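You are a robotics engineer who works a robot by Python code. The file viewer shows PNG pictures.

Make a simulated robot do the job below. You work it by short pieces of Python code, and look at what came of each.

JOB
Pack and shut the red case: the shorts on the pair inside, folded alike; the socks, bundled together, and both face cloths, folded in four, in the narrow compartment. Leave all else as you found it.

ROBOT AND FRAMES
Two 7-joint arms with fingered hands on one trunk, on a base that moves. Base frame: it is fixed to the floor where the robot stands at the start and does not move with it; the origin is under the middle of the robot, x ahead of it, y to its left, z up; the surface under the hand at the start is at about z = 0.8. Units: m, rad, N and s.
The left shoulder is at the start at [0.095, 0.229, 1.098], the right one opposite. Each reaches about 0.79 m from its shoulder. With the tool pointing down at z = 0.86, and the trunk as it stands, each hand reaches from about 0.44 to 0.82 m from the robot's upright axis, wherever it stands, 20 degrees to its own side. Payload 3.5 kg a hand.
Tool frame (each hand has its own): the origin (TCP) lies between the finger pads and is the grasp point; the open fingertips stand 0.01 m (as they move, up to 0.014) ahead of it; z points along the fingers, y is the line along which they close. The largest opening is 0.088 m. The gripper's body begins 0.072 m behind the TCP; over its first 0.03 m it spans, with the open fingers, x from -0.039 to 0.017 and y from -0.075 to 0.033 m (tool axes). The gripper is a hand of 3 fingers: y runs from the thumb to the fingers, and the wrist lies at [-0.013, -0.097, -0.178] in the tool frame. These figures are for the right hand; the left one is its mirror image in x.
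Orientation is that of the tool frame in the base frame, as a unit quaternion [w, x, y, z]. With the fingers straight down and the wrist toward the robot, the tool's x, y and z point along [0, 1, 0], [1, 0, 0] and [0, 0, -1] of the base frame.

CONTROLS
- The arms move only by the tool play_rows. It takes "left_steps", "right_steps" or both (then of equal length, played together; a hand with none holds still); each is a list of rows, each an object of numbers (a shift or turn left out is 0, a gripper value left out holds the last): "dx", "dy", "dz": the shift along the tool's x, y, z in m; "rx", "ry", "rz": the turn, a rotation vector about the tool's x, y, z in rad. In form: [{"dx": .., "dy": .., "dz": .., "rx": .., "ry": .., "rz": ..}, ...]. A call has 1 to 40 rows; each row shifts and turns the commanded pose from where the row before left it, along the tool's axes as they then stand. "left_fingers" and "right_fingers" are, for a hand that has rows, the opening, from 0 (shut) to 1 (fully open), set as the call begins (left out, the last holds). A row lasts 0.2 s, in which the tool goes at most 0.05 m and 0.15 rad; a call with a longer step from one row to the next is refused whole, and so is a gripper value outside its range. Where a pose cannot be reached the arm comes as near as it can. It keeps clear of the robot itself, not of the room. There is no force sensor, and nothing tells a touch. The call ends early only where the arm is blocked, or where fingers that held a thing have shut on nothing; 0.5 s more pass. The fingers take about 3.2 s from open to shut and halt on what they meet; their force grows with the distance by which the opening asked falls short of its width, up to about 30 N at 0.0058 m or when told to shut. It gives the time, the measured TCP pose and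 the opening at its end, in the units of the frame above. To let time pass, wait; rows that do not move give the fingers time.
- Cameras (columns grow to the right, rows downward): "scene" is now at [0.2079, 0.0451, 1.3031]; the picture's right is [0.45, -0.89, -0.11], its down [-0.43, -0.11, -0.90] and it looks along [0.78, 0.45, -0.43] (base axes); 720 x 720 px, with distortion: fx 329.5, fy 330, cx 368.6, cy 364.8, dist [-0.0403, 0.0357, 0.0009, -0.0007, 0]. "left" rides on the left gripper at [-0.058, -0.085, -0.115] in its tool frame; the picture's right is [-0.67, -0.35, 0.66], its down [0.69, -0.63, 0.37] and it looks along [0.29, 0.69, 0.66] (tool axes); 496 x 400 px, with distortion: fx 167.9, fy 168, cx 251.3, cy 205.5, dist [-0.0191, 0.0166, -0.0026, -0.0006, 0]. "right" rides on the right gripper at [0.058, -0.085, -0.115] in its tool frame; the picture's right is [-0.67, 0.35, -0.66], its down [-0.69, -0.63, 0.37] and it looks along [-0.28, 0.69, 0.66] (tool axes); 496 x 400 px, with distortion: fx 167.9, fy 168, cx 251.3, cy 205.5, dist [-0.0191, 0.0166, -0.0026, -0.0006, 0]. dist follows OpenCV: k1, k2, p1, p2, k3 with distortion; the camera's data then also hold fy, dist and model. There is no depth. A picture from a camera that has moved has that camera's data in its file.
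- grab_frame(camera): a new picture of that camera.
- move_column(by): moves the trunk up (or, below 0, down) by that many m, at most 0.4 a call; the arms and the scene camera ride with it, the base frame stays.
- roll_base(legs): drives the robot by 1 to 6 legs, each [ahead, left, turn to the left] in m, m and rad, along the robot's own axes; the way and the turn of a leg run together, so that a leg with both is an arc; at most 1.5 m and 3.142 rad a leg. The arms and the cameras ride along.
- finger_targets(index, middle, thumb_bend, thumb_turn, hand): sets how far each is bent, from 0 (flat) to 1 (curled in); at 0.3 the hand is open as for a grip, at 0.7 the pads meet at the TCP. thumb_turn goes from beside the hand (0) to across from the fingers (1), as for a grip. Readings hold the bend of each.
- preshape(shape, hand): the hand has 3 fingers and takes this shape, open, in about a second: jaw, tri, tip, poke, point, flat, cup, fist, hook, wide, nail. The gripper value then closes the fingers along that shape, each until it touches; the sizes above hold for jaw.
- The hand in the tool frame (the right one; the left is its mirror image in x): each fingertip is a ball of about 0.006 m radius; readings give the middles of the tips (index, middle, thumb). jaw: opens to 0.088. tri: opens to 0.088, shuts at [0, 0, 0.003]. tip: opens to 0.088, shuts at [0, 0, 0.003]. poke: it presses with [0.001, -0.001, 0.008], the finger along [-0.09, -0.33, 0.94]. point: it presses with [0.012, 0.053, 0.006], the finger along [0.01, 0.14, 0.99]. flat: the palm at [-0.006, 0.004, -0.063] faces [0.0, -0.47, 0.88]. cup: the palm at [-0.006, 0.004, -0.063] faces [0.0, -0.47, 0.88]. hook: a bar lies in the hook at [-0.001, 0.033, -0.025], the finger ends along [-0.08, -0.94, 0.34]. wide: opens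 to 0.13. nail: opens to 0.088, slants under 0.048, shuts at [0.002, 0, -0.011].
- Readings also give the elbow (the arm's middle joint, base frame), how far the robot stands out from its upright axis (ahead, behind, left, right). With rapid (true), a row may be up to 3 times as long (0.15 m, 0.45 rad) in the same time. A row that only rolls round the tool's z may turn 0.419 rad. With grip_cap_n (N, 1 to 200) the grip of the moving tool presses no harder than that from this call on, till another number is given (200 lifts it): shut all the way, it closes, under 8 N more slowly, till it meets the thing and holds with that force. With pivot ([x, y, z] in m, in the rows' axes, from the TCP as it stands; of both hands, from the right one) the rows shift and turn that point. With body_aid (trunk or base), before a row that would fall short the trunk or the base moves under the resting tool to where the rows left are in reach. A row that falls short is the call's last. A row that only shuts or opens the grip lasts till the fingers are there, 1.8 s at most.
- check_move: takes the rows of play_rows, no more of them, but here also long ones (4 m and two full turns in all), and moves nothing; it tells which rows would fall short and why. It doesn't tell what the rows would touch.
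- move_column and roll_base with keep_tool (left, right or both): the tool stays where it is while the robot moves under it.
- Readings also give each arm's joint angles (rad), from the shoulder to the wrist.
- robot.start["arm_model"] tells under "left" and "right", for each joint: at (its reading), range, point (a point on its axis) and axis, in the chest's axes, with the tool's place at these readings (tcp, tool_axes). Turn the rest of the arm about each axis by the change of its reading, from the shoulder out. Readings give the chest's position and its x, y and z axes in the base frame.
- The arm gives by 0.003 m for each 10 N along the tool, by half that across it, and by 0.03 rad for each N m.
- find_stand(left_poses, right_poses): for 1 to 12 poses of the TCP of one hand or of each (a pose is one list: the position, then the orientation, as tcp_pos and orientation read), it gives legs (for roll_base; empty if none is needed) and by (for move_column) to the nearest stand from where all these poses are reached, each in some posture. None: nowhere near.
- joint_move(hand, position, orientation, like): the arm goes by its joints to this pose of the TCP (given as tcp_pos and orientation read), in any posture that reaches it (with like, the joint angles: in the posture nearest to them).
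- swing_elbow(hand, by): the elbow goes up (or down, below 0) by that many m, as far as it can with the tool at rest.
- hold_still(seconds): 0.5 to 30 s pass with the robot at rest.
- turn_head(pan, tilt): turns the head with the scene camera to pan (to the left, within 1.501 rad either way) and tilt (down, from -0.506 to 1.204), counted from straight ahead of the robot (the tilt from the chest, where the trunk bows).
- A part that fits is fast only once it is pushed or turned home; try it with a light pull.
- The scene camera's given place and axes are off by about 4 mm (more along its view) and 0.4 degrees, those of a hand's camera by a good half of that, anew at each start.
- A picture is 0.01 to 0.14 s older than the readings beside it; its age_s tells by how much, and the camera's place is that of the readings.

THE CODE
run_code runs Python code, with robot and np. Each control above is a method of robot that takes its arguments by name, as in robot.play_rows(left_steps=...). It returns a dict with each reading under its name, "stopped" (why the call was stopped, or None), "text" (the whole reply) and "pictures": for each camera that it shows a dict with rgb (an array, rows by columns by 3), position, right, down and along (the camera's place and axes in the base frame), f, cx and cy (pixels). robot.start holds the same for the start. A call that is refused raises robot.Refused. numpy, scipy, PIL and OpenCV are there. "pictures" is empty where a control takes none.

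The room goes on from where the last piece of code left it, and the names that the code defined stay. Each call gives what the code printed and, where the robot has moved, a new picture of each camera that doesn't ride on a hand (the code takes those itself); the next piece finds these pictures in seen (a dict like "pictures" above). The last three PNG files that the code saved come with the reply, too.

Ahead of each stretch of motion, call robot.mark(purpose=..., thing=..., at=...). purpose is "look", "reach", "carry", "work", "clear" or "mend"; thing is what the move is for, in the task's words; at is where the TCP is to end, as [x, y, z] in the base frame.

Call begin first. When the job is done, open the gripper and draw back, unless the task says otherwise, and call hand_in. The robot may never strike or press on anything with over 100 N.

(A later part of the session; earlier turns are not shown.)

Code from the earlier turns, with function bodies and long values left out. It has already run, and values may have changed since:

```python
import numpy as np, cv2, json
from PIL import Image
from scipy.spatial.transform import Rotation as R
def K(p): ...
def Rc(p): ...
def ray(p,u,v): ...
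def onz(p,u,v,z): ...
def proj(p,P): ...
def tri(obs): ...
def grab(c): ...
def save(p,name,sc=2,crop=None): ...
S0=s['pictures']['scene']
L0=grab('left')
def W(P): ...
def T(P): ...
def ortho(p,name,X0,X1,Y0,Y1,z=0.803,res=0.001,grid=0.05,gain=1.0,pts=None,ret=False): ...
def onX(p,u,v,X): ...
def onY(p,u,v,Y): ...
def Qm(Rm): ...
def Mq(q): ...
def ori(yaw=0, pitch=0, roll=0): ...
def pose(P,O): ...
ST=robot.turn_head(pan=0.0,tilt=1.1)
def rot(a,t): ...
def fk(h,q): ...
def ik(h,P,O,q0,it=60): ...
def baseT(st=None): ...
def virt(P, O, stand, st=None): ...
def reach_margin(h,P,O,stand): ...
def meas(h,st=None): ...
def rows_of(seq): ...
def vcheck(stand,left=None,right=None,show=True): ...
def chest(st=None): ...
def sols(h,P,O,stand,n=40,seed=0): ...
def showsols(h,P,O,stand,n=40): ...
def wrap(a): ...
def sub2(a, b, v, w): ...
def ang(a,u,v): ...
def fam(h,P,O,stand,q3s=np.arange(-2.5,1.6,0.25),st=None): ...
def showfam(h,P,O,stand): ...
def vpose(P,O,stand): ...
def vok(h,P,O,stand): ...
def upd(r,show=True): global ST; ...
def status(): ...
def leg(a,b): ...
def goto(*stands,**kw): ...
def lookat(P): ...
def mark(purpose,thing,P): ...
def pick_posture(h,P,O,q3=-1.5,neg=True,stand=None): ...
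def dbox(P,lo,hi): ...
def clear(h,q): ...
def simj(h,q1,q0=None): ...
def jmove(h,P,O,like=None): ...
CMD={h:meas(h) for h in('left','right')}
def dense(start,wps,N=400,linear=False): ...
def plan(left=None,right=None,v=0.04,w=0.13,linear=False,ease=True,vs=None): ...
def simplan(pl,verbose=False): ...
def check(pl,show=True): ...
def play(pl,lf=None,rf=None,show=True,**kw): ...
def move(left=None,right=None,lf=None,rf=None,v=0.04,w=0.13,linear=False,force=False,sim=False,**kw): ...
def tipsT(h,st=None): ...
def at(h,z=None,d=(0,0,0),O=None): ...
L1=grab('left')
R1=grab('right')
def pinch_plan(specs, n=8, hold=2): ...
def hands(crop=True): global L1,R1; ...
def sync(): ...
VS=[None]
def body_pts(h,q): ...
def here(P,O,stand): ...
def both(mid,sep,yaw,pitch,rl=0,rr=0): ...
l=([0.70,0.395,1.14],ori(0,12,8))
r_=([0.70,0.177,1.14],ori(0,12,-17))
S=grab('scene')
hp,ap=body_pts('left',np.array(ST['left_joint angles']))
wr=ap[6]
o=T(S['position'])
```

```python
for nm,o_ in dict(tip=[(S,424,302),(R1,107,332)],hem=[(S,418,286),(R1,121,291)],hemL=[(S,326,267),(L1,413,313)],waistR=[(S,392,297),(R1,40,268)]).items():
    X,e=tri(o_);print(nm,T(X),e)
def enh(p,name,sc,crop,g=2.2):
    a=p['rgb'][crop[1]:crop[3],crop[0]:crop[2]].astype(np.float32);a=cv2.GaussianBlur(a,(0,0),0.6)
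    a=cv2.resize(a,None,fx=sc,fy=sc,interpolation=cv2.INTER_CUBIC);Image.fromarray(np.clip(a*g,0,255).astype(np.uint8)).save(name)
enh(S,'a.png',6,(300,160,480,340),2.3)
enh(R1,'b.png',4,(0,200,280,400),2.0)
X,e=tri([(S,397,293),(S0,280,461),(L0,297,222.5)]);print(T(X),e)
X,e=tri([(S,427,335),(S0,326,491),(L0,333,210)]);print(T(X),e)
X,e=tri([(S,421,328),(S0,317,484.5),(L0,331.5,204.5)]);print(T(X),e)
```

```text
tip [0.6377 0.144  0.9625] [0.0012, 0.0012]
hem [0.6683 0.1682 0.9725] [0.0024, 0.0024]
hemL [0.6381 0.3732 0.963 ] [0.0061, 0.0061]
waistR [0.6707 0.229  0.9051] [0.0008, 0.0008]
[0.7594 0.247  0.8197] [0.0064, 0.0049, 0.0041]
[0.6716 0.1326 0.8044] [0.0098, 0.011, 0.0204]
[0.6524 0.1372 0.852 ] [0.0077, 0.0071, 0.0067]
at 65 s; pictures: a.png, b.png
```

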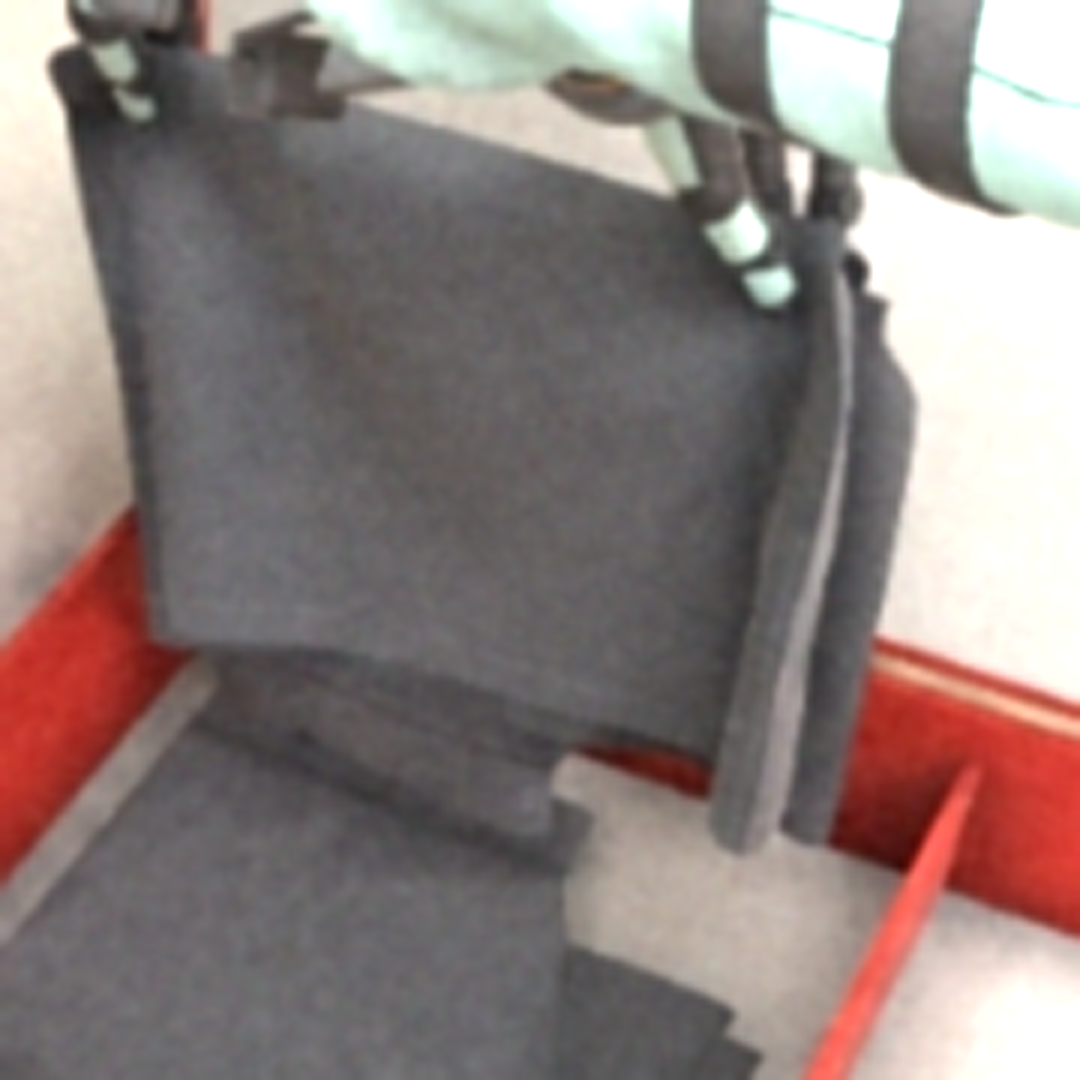

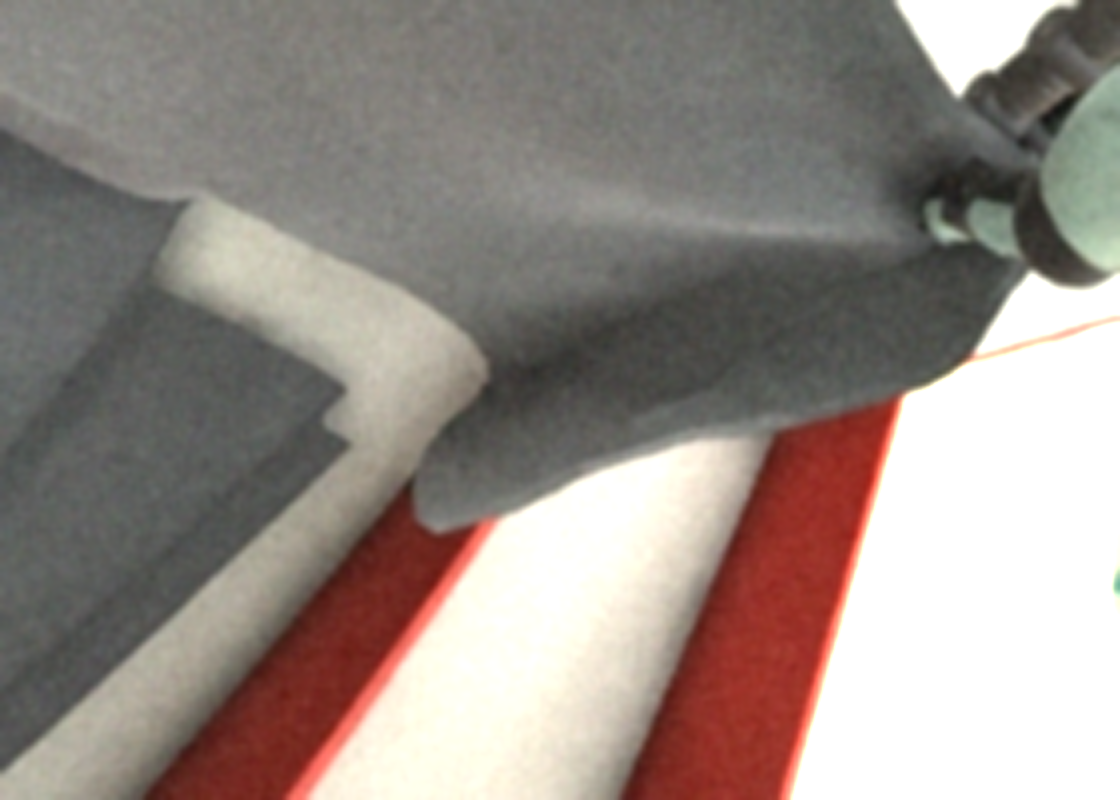

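```python
for z in (0.9,1.0): print([T(onz(S,u,v,z)).round(3) for u,v in ((482,518),(507,552),(450,503))])
def lay(X,z,p,rl=8,rr=-10): return ([X,0.402,z],ori(0,p,rl)),([X,0.188,z],ori(0,p,rr))
for X0,p in ((0.76,22),(0.775,28),(0.785,35)):
    w=[lay(X0,1.10,p),lay(X0-0.005,1.07,p),lay(X0-0.06,1.0,p-3),lay(0.6,0.915,10),lay(0.51,0.868,0)]
    pl=plan([a[0] for a in w],[a[1] for a in w],v=0.025);print(X0,p);simplan(pl);check(pl)
```

```text
[array([ 0.313, -0.101,  0.9  ]), array([ 0.284, -0.15 ,  0.9  ]), array([ 0.311, -0.048,  0.9  ])]
[array([ 0.288, -0.079,  1.   ]), array([ 0.265, -0.119,  1.   ]), array([ 0.287, -0.035,  1.   ])]
0.76 22
left rows 19 clear {'lid': 0.011, 'case': -0.01, 'wall': 0.044, 'tab': 0.107} err 0.0002 q [ 0.32  0.42 -0.2   1.55  0.73 -1.28  0.29]
right rows 19 clear {'lid': 0.011, 'case': -0.01, 'wall': 0.213, 'tab': 0.107} err 0.0002 q [ 1.27 -0.03 -1.66  1.07  1.27 -1.76  2.39]
['every row is in reach']
0.775 28
left rows 20 clear {'lid': 0.0, 'case': -0.01, 'wall': 0.044, 'tab': 0.107} err 0.0002 q [ 0.32  0.41 -0.2   1.55  0.72 -1.29  0.29]
right rows 20 clear {'lid': 0.0, 'case': -0.01, 'wall': 0.213, 'tab': 0.107} err 0.0002 q [ 1.27 -0.03 -1.65  1.07  1.26 -1.76  2.39]
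['every row is in reach']
0.785 35
left rows 21 clear {'lid': -0.005, 'case': -0.01, 'wall': 0.044, 'tab': 0.107} err 0.0002 q [ 0.32  0.39 -0.18  1.55  0.72 -1.29  0.27]
right rows 21 clear {'lid': -0.004, 'case': 0.041, 'wall': 0.192, 'tab': 0.092} err 0.0799 q [ 1.26 -0.4  -1.57  0.03  1.3  -1.25  1.59]
['every row is in reach']
at 67 s; pictures: scene
```

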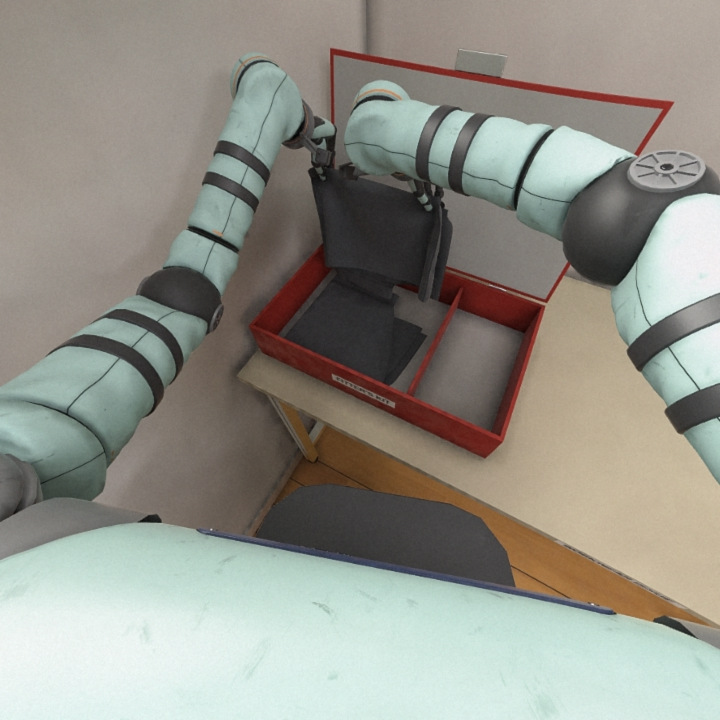

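```python
def body_pts(h,q):
    c,Rch=chest();p,o,pts,_=fk(h,q);wd=ST[h+'_gripper_width']/2
    hb=np.array([[0,0,0.0],[0,wd+0.004,0],[0,-wd-0.006,0],[0.058,-0.085,-0.115],[-0.029,0.023,-0.08],[0.007,-0.065,-0.08],[0,-0.03-wd*0.4,-0.04],[0,0.02+wd*0.5,-0.035]])*([1,1,1] if h=='right' else [-1,1,1])
    arm=np.array([pts[3]+(pts[5]-pts[3])*t for t in np.linspace(0,1,7)]+[pts[1]+(pts[3]-pts[1])*t for t in (0.3,0.6,0.8)]+[p+(pts[5]-p)*0.72])
    A,B=T((p+hb@o.T)@Rch.T+c),T(arm@Rch.T+c)
    if VS[0] is not None:
        b=baseT();s_=VS[0];Rr=R.from_euler('z',s_[2]-b[2]).as_matrix()
        f=lambda P:(P-[b[0],b[1],0])@Rr.T+[s_[0],s_[1],0]
        A,B=f(A),f(B)
    return A,B
def lay(X,z,p,rl=8,rr=-10,dy=0): return ([X,0.404+dy,z],ori(0,p,rl)),([X,0.187+dy,z],ori(0,p,rr))
w=[lay(0.773,1.10,26,8,-14),lay(0.768,1.068,26,8,-14),lay(0.715,1.005,20,8,-14)]
move([a[0] for a in w],[a[1] for a in w],v=0.022,sim=True)
S=grab('scene');enh(S,'a.png',5,(260,190,480,410),2.3)
hands(False)
```

```text
left rows 11 clear {'lid': 0.046, 'case': 0.096, 'wall': 0.045, 'tab': 0.251} err 0.0002 q [ 0.88  0.32 -0.2   0.95  0.64 -0.85  0.13]
right rows 11 clear {'lid': 0.051, 'case': 0.109, 'wall': 0.207, 'tab': 0.249} err 0.0085 q [ 1.47 -0.3  -1.66  0.03  1.09 -1.25  1.68]
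['right hand would fall short: row 4 (row 4: the arm is stretched; short by 0.007 m and 0.017 rad; another posture of the arm reaches the last pose; with body_aid the robot looks for a place from which the rows are in reach)']
Traceback (most recent call last):
  File "code41", line 14, in <module>
    move([a[0] for a in w],[a[1] for a in w],v=0.022,sim=True)
    ~~~~^^^^^^^^^^^^^^^^^^^^^^^^^^^^^^^^^^^^^^^^^^^^^^^^^^^^^^
  File "code19", line 54, in move
    check(pl);raise RuntimeError('not in reach')
              ^^^^^^^^^^^^^^^^^^^^^^^^^^^^^^^^^^
RuntimeError: not in reach
at 67 s; pictures: scene
```

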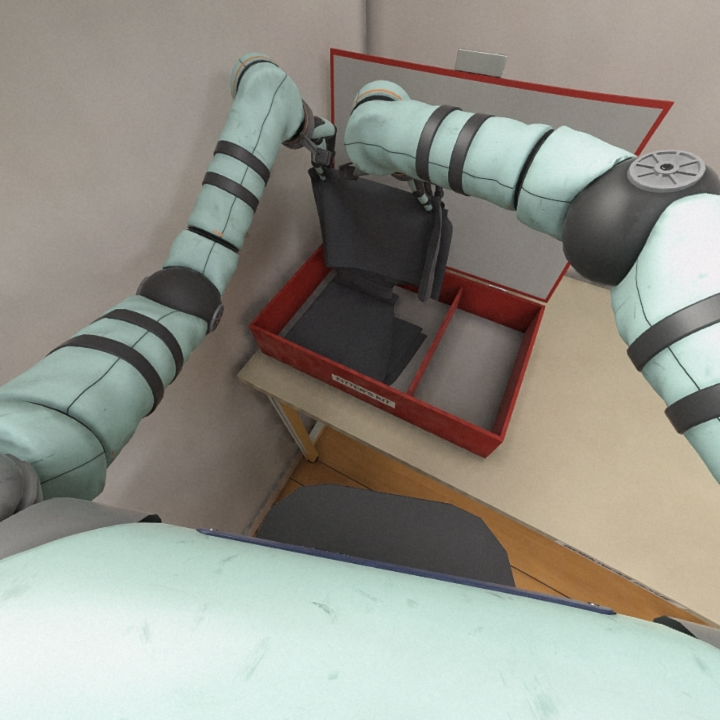

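```python
w=[lay(0.771,1.10,26,8,-5),lay(0.767,1.068,26,8,-4),lay(0.715,1.005,20,8,-8)]
move([a[0] for a in w],[a[1] for a in w],v=0.022,sim=True)
S=grab('scene');enh(S,'a.png',5,(260,190,480,410),2.3)
hands(False)
```

```text
left rows 11 clear {'lid': 0.047, 'case': 0.096, 'wall': 0.045, 'tab': 0.251} err 0.0002 q [ 0.88  0.33 -0.2   0.95  0.64 -0.85  0.13]
right rows 11 clear {'lid': 0.047, 'case': 0.11, 'wall': 0.215, 'tab': 0.251} err 0.0002 q [ 1.49  0.04 -1.65  0.71  1.06 -1.45  2.04]
left [0.7154 0.4006 1.0052] err mm [ 0.4 -3.4  0.2] rot 0.005 w 0.0 elb [0.28 0.35 1.12] q [ 0.87  0.32 -0.2   0.99  0.62 -0.88  0.16]
right [0.7151 0.1855 1.0051] err mm [ 0.1 -1.5  0.1] rot 0.007 w 0.0 elb [ 0.45 -0.05  1.24] q [ 1.49  0.07 -1.63  0.76  1.06 -1.48  2.07]
at 70 s; pictures: scene, a.png, hands.png
```

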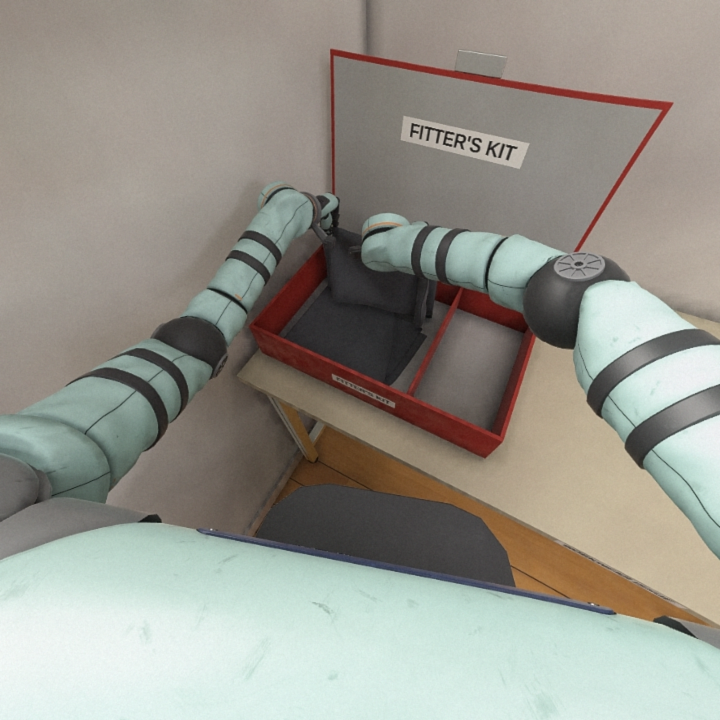

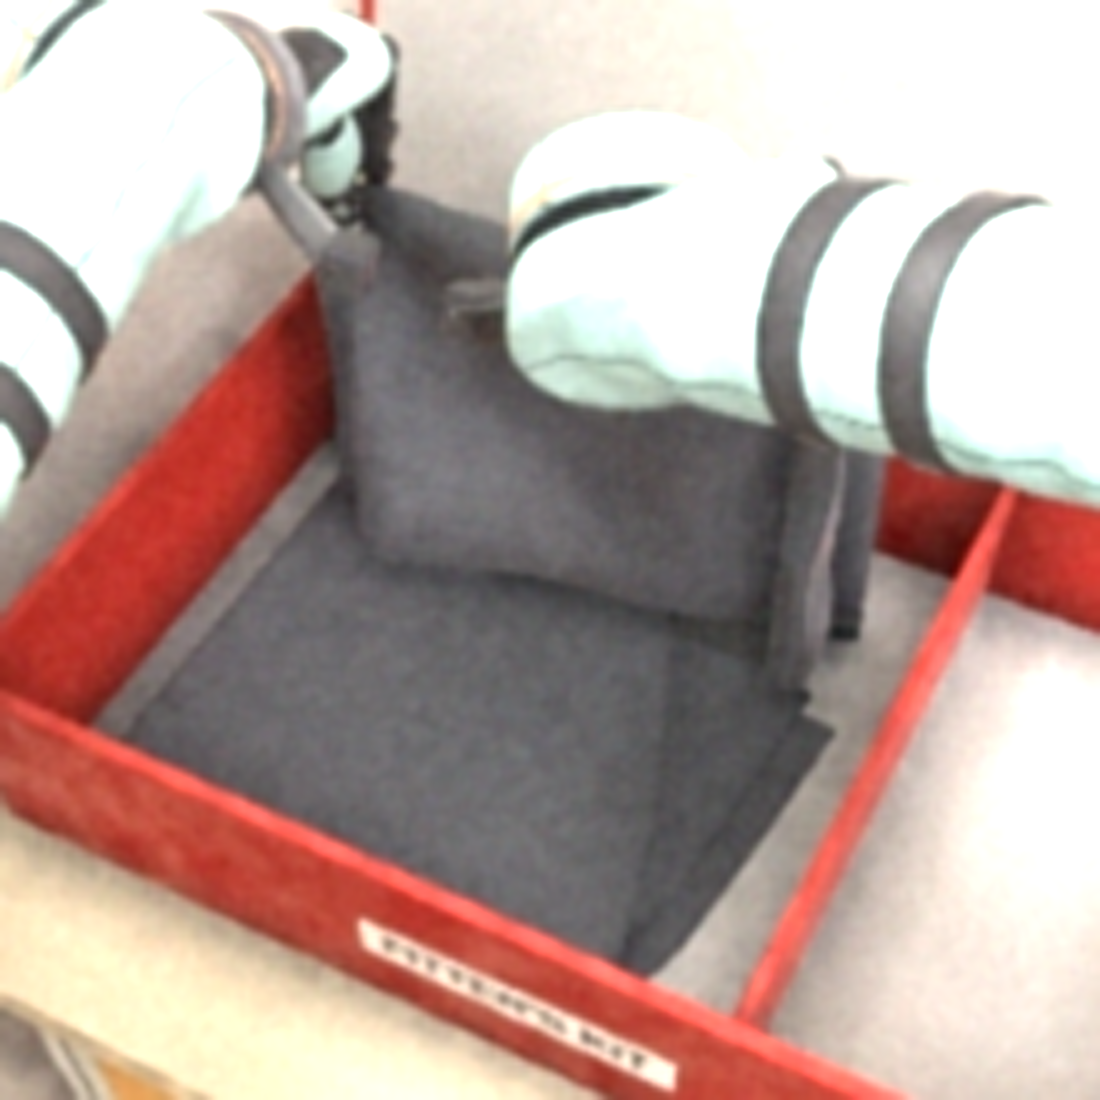

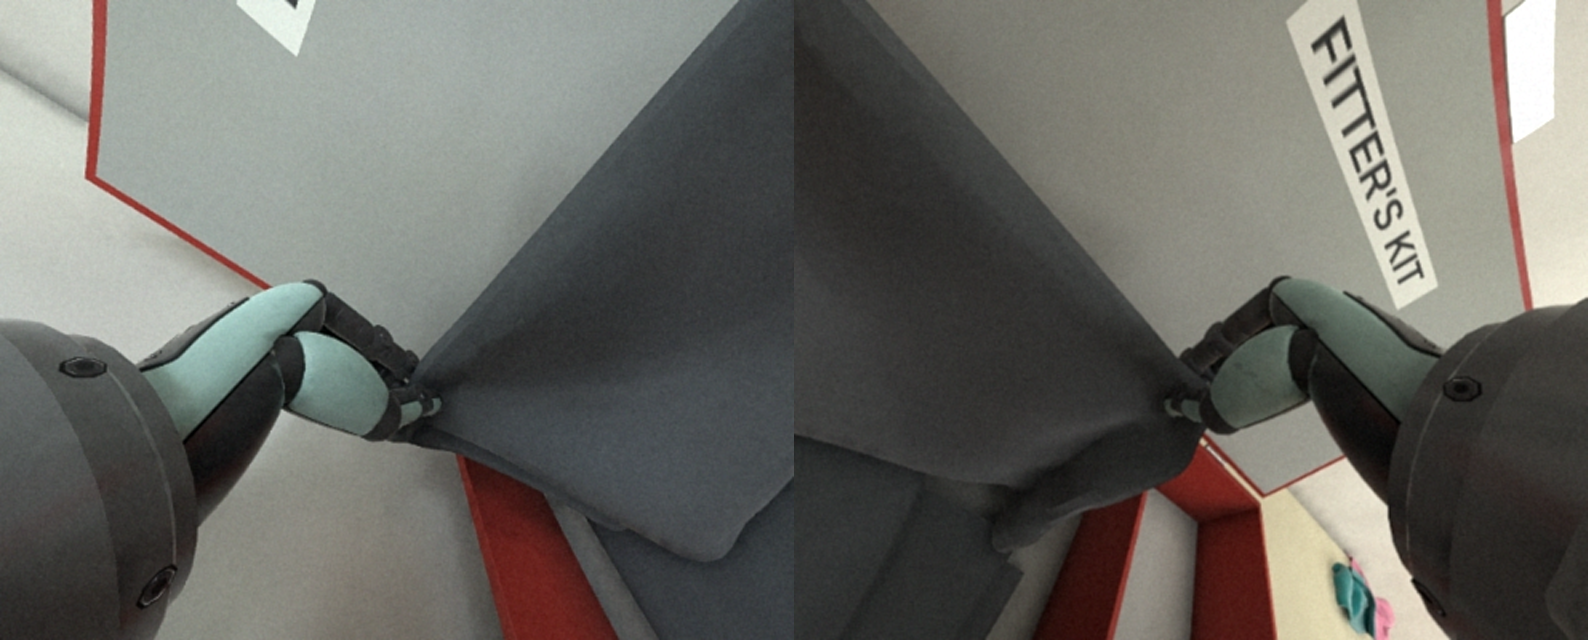

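```python
w=[lay(0.63,0.945,14,8,-6),lay(0.565,0.90,8,8,-4),lay(0.525,0.878,2,8,-2)]
move([a[0] for a in w],[a[1] for a in w],v=0.022,sim=True)
S=grab('scene');enh(S,'a.png',5,(240,210,460,430),2.3)
hands(False)
```

```text
left rows 12 clear {'lid': 0.096, 'case': 0.029, 'wall': 0.045, 'tab': 0.154} err 0.0001 q [ 0.35  0.41 -0.2   1.52  0.72 -1.25  0.28]
right rows 12 clear {'lid': 0.096, 'case': 0.029, 'wall': 0.22, 'tab': 0.154} err 0.0001 q [ 1.27  0.08 -1.65  1.21  1.14 -1.68  2.47]
left [0.5251 0.4002 0.8794] err mm [ 0.1 -3.8  1.4] rot 0.006 w 0.0 elb [0.13 0.36 1.03] q [ 0.35  0.41 -0.2   1.55  0.71 -1.27  0.3 ]
right [0.5253 0.1853 0.8781] err mm [ 0.3 -1.7  0.1] rot 0.003 w 0.0 elb [ 0.45 -0.08  1.18] q [ 1.28  0.09 -1.66  1.24  1.15 -1.69  2.49]
at 73 s; pictures: scene, a.png, hands.png
```

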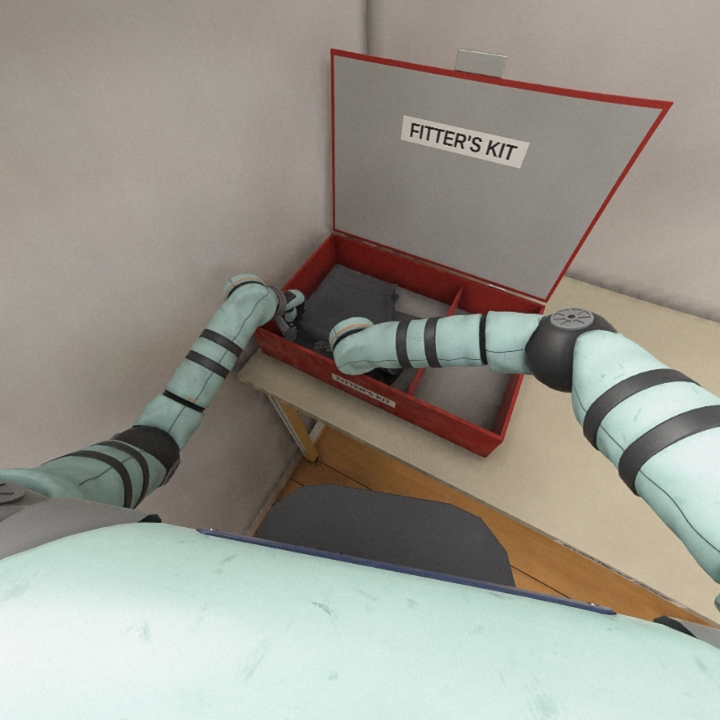

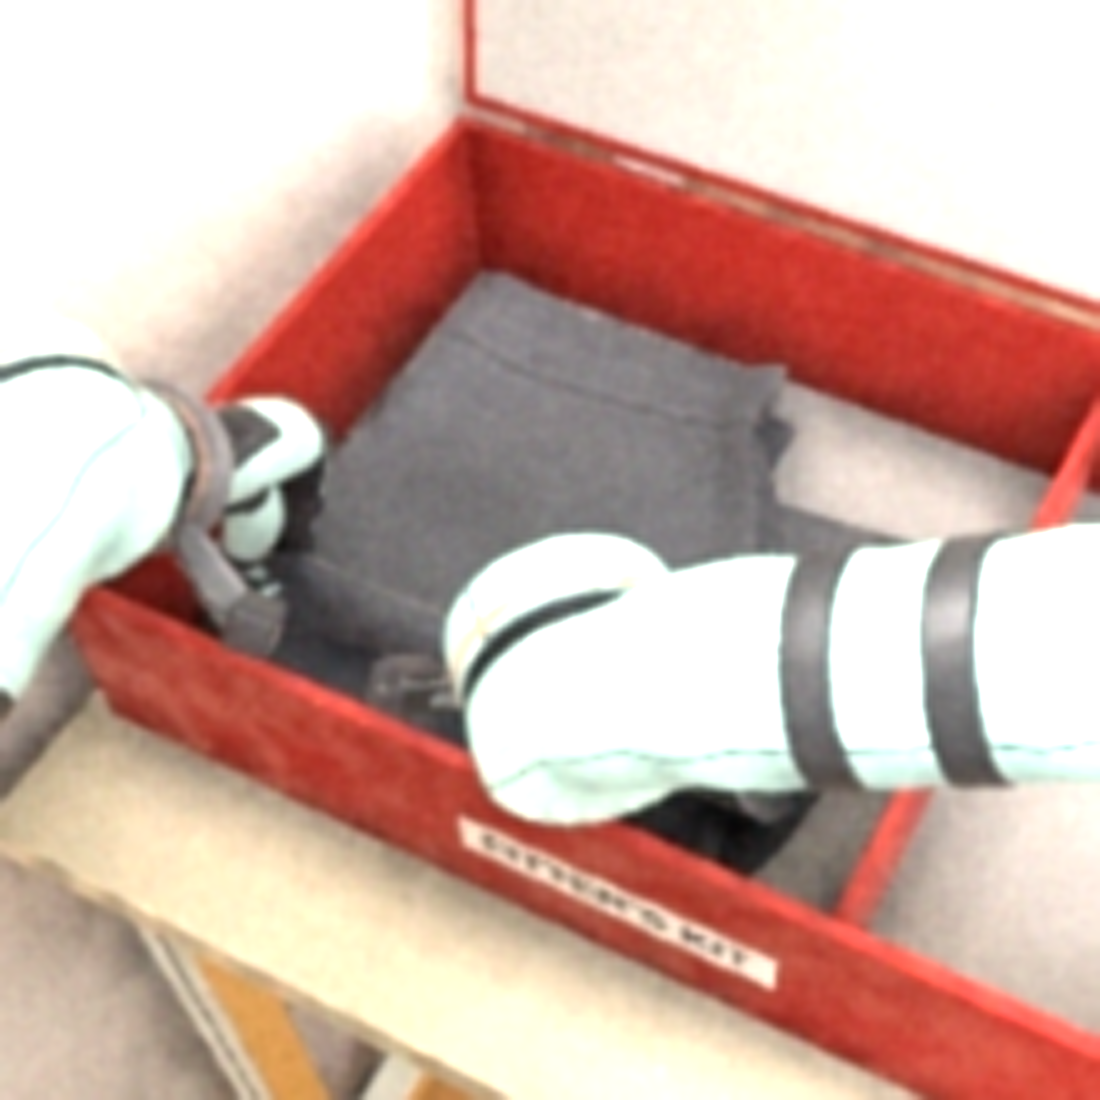

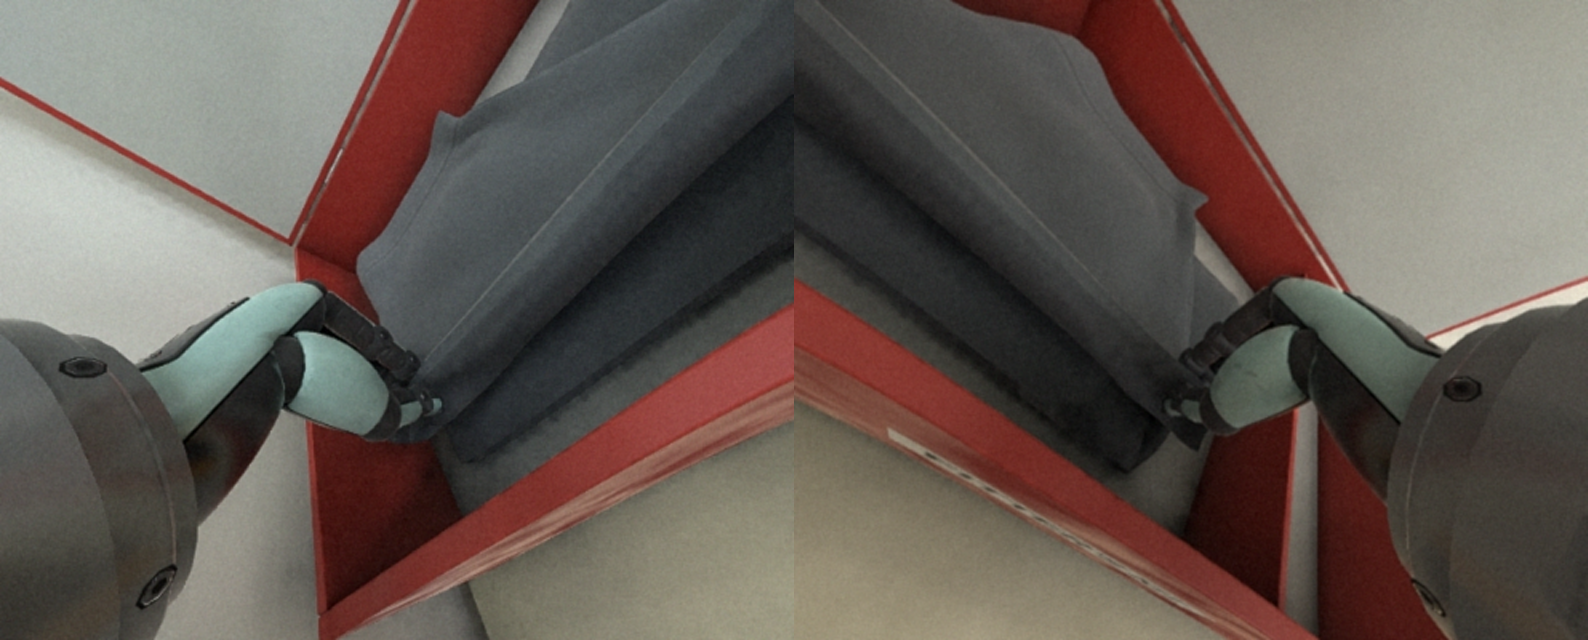

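```python
for nm,o_ in dict(wR=[(S,397,283.5),(L1,275,69),(R1,259,124)],sampleFL=[(L1,294,290),(L0,337.5,311)],sampleFR=[(R1,211,294),(L0,384,232)]).items():
    X,e=tri(o_);print(nm,T(X),e)
ortho(S,'o1.png',0.42,0.85,0.05,0.5,z=0.84,res=0.0005,gain=2.2)
```

```text
wR [0.7559 0.2492 0.8587] [0.0045, 0.0041, 0.0006]
sampleFL [0.4936 0.4339 0.8132] [0.0005, 0.0005]
sampleFR [0.4817 0.1675 0.8384] [0.0029, 0.0029]
at 73 s; pictures: o1.png
```

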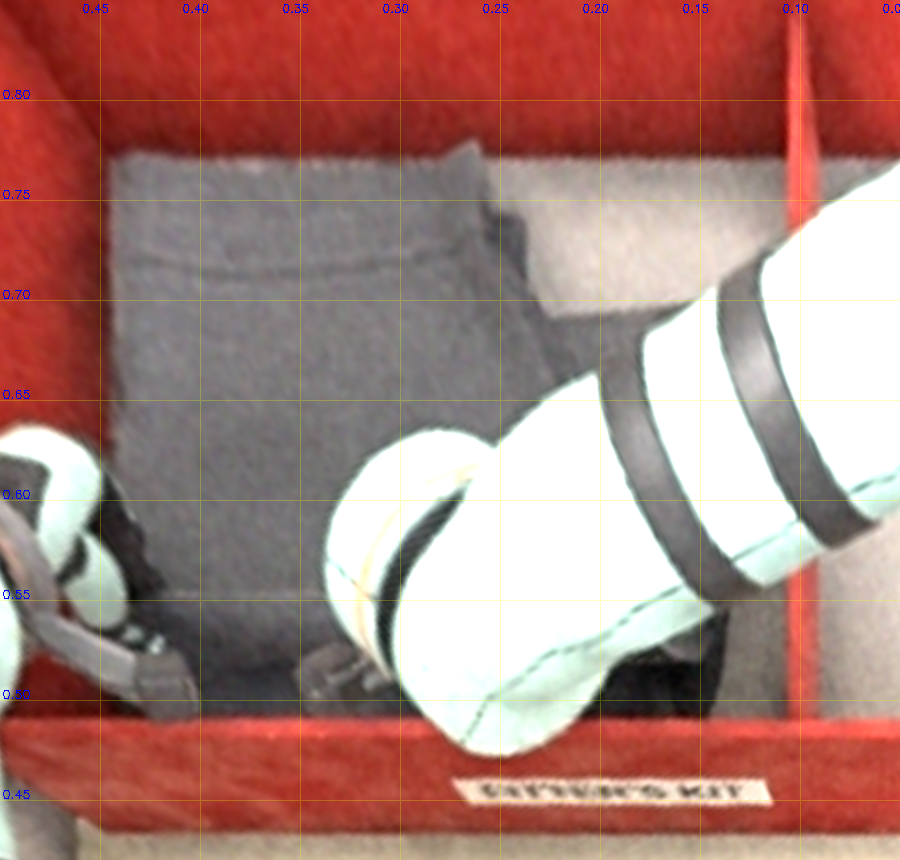

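```python
a=lay(0.514,0.864,-3,6,0,dy=-0.003)
move([a[0]],[a[1]],v=0.012,sim=True)
mark('clear','shorts',[0.53,0.17,1.02])
play({h:[CMD[h]]*5 for h in CMD},0.03,0.03)
hands(False)
Lw=[([0.514,0.40,0.90],ori(0,-3,6)),([0.55,0.36,1.03],ori(-15,5,6))]
Rw=[([0.514,0.184,0.90],ori(0,-3,0)),([0.56,0.04,1.03],ori(10,5,0))]
move(Lw,Rw,sim=True)
S=grab('scene');ortho(S,'o1.png',0.42,0.85,0.05,0.5,z=0.84,res=0.0005,gain=2.2)
Image.open('hands.png').save('h0.png');hands(False)
```

```text
left rows 3 clear {'lid': 0.25, 'case': 0.021, 'wall': 0.043, 'tab': 0.146} err 0.0001 q [ 0.37  0.41 -0.2   1.48  0.78 -1.33  0.29]
right rows 3 clear {'lid': 0.25, 'case': 0.021, 'wall': 0.233, 'tab': 0.146} err 0.0002 q [ 1.24  0.1  -1.64  1.23  1.15 -1.6   2.43]
left [0.5142 0.3972 0.8656] err mm [ 0.2 -3.8  1.6] rot 0.005 w 0.0 elb [0.14 0.37 1.03] q [ 0.36  0.4  -0.2   1.51  0.78 -1.35  0.31]
right [0.5145 0.1824 0.8639] err mm [ 0.5 -1.6 -0.1] rot 0.002 w 0.0 elb [ 0.45 -0.09  1.17] q [ 1.24  0.12 -1.64  1.26  1.15 -1.61  2.45]
left [0.5137 0.3981 0.8656] err mm [-0.3 -2.9  1.6] rot 0.003 w 0.0301 elb [0.14 0.36 1.03] q [ 0.36  0.4  -0.2   1.51  0.78 -1.35  0.31]
right [0.5139 0.182  0.864 ] err mm [-0.1 -2.   0. ] rot 0.002 w 0.0302 elb [ 0.45 -0.09  1.17] q [ 1.24  0.12 -1.64  1.26  1.15 -1.61  2.45]
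left rows 7 clear {'lid': 0.24, 'case': 0.022, 'wall': 0.043, 'tab': 0.17} err 0.0001 q [ 0.56  0.48 -0.14  1.73  1.16 -1.67  0.32]
right rows 7 clear {'lid': 0.23, 'case': 0.022, 'wall': 0.238, 'tab': 0.169} err 0.0002 q [ 1.43  0.81 -1.56  2.07  1.2  -1.73  2.4 ]
left [0.5503 0.3563 1.0313] err mm [ 0.3 -3.7  1.3] rot 0.009 w 0.0299 elb [0.19 0.39 1.07] q [ 0.56  0.49 -0.15  1.76  1.16 -1.69  0.36]
right [0.5602 0.0366 1.0299] err mm [ 0.2 -3.4 -0.1] rot 0.007 w 0.0302 elb [ 0.51 -0.26  1.29] q [ 1.44  0.83 -1.58  2.1   1.2  -1.73  2.43]
at 77 s; pictures: scene, o1.png, h0.png, hands.png
```

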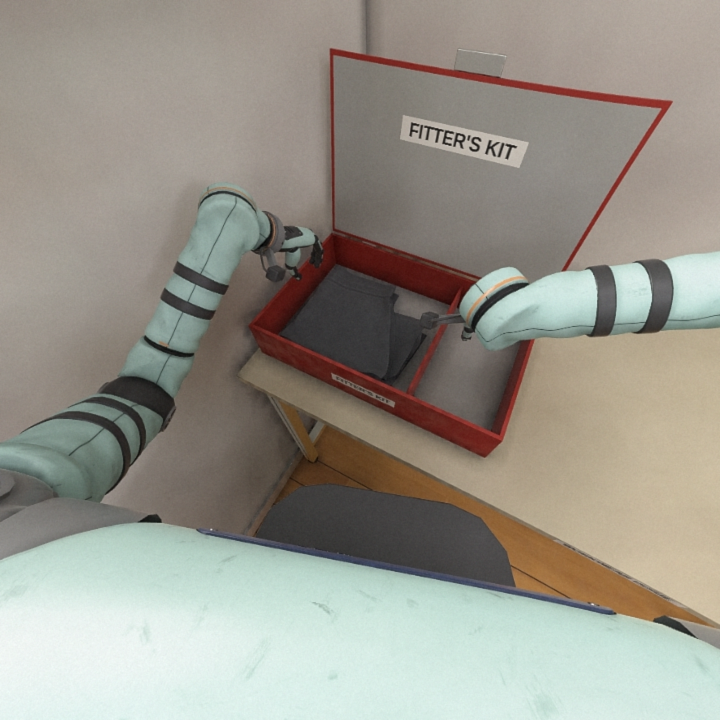

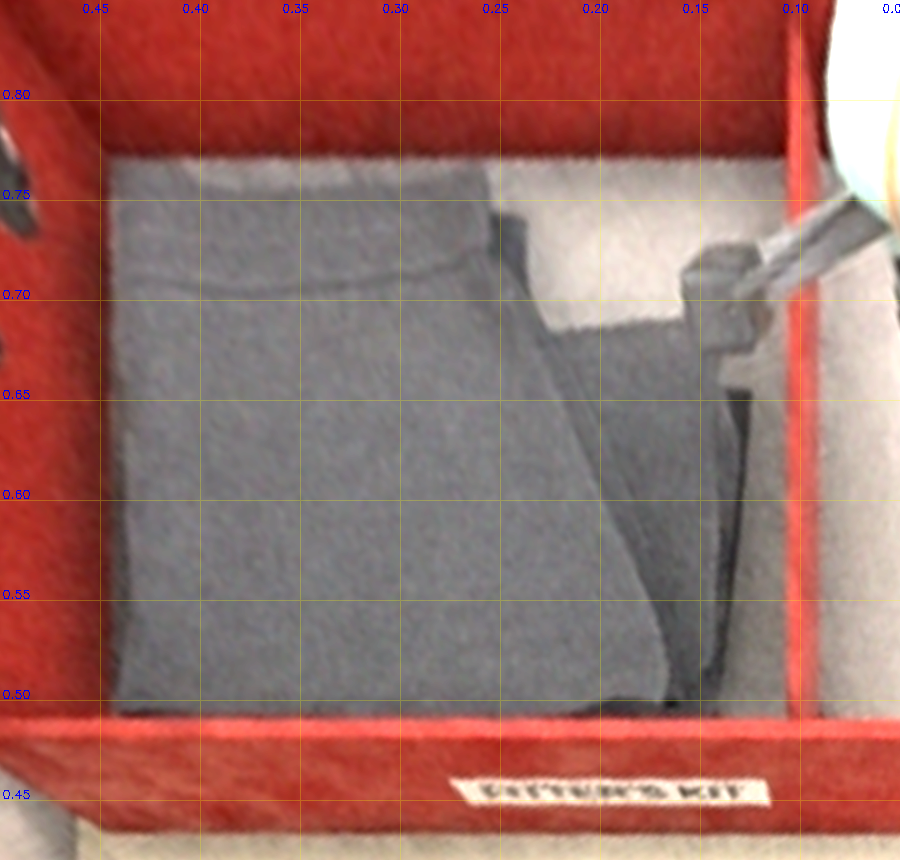

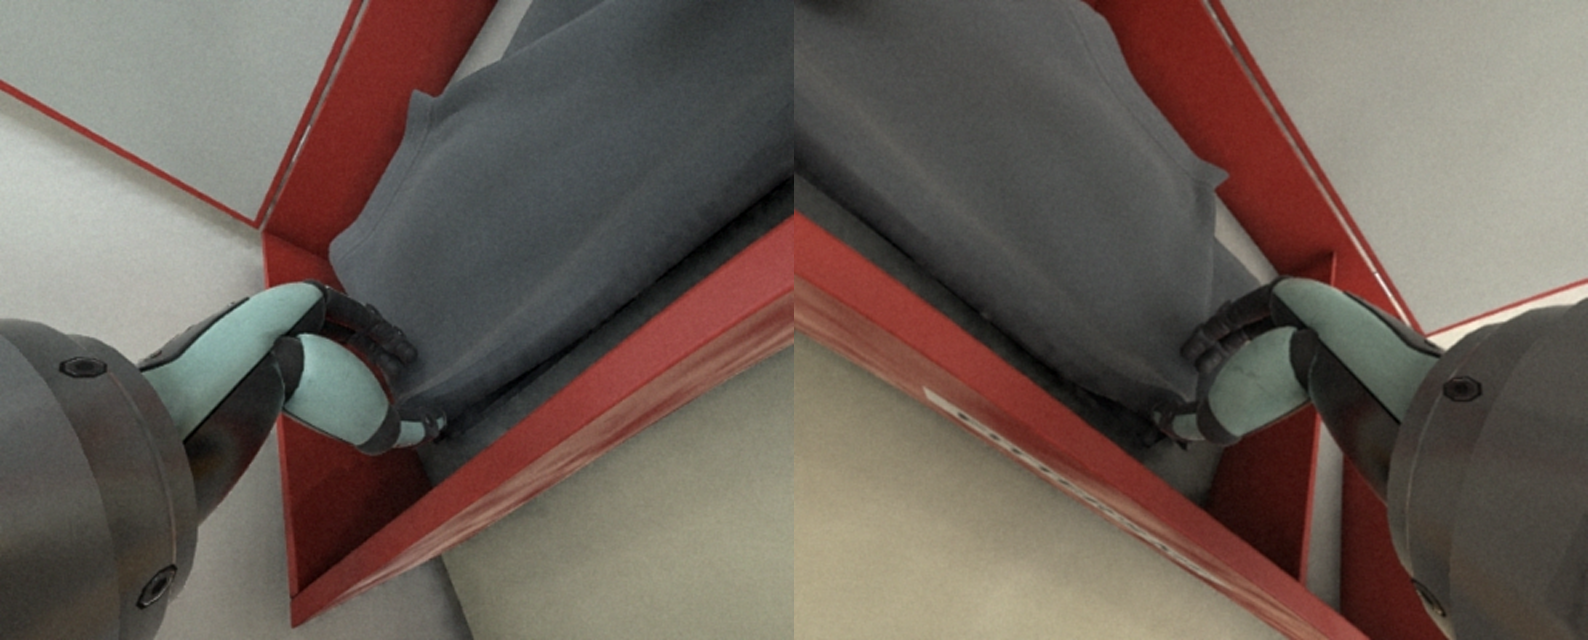

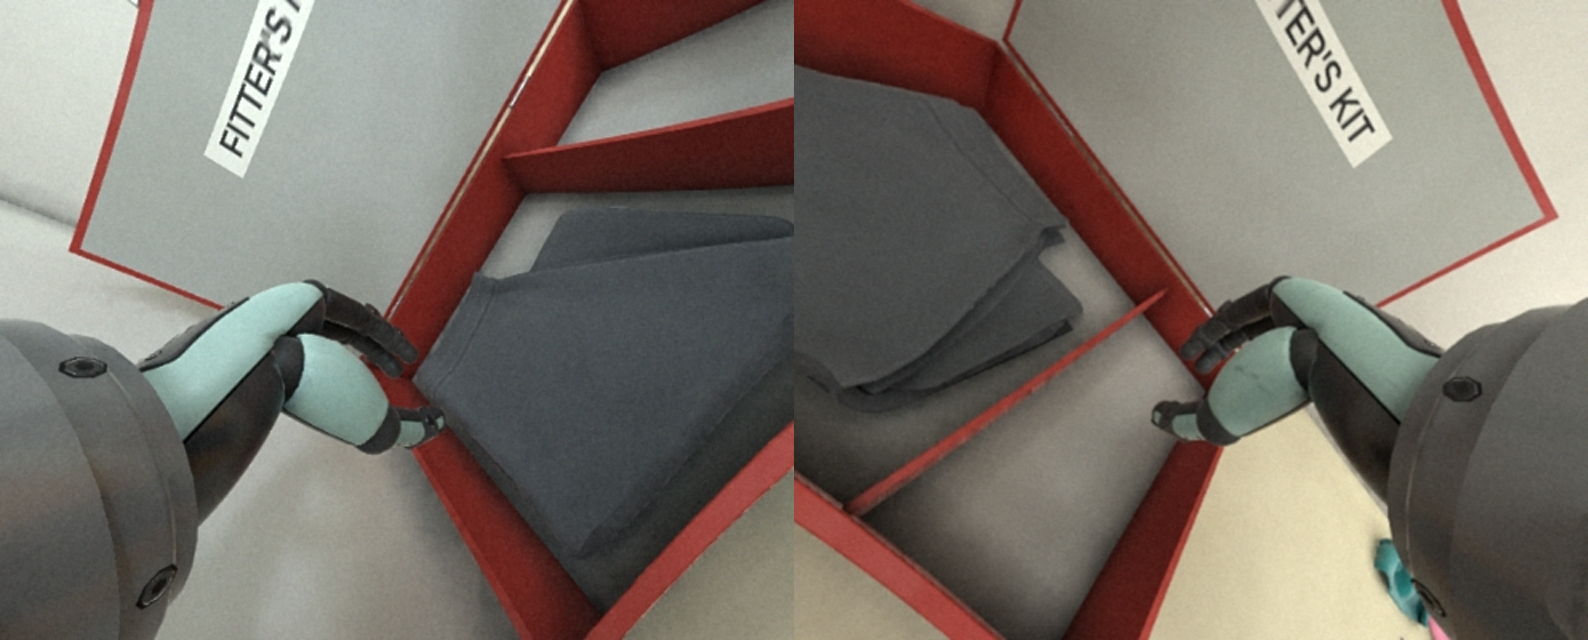

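```python
enh(R1,'a.png',5,(0,100,220,290),2.0)
enh(S,'b.png',8,(340,270,460,400),2.3)
ortho(R1,'o1.png',0.42,0.85,0.05,0.5,z=0.835,res=0.0005,gain=2.0)
```

```text
at 77 s; pictures: a.png, b.png, o1.png
```

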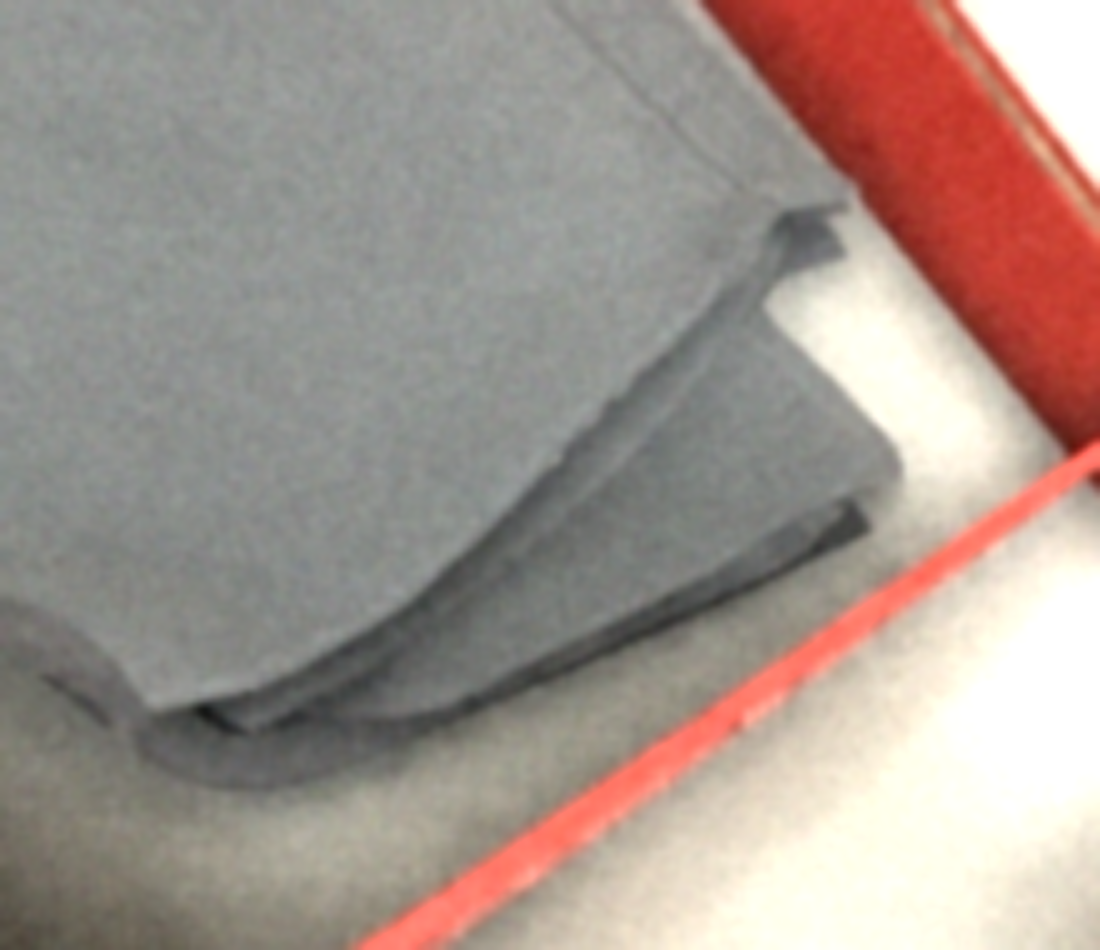

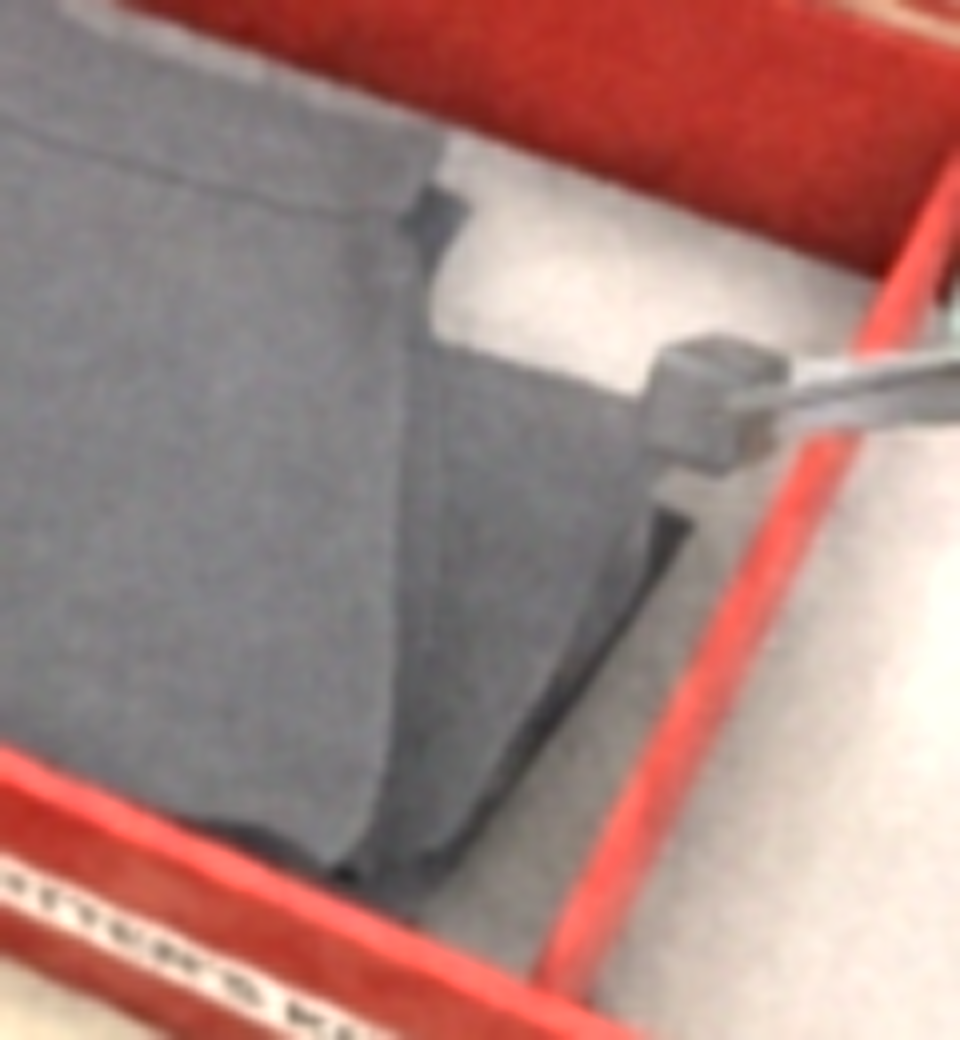

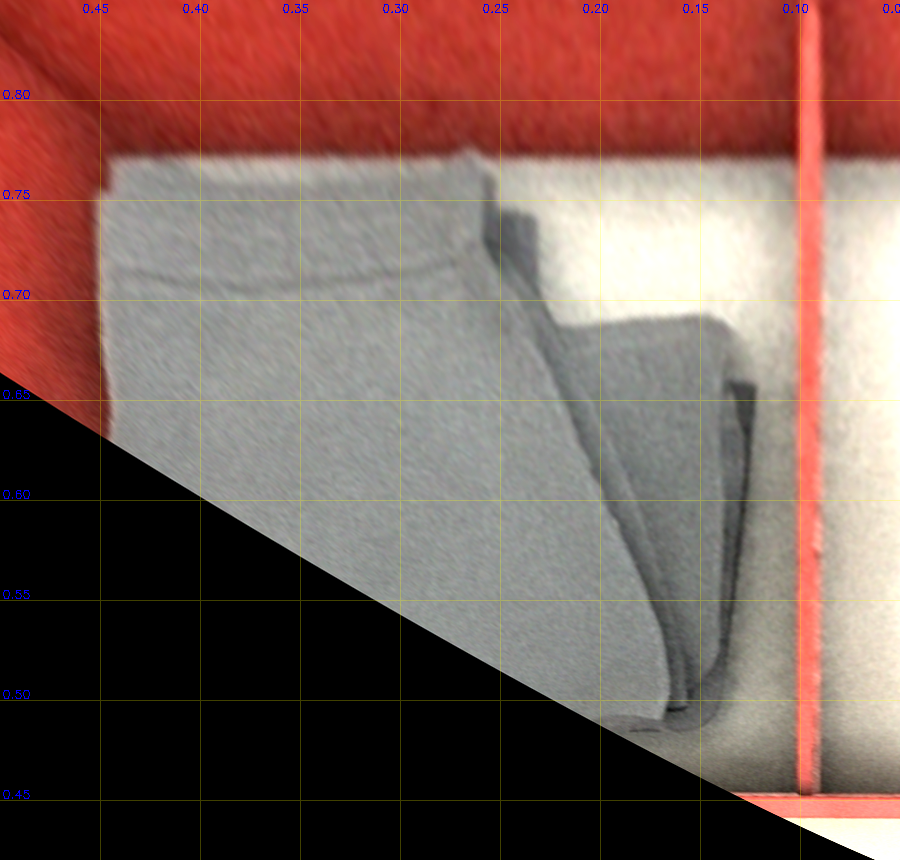

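```python
mark('reach','socks',[0.65,-1.1,0.95])
goto((0.095,-0.49,8),(0.125,-0.96,0))
upd(robot.move_column(by=-0.08));sync()
lookat([0.68,-0.98,0.8])
print(ST['chest position'],ST['chest axes'])
S=grab('scene');S4=S;ortho(S,'o1.png',0.35,1.1,-1.27,-0.65,z=0.805,res=0.0007,gain=1.2)
```

```text
t 82.9 base [ 0.124 -0.955  0.309] trunk [-0.354, 0.1]
left [ 0.6658 -0.7462  1.0316] w 0.0299 elbow [ 0.33 -0.6   1.07] q [ 0.56  0.49 -0.15  1.76  1.16 -1.68  0.36]
right [ 0.5788 -1.0535  1.0295] w 0.0302 elbow [ 0.44 -1.32  1.29] q [ 1.44  0.82 -1.58  2.1   1.2  -1.73  2.43]
t 84.4 base [ 0.124 -0.955  0.309] trunk [-0.274, 0.18]
left [ 0.6654 -0.7448  0.9524] w 0.0299 elbow [ 0.35 -0.52  1.05] q [ 0.67  0.85 -0.46  1.86  1.24 -1.4   0.56]
right [ 0.5781 -1.0519  0.9507] w 0.0302 elbow [ 0.44 -1.34  1.14] q [ 1.22  0.81 -1.27  2.17  1.24 -2.03  2.39]
[0.4994, -0.8259, 1.1986] [[0.9112, 0.4019, -0.0902], [-0.4036, 0.9149, -0.0005], [0.0823, 0.0368, 0.9959]]
at 86 s; pictures: scene, o1.png
```

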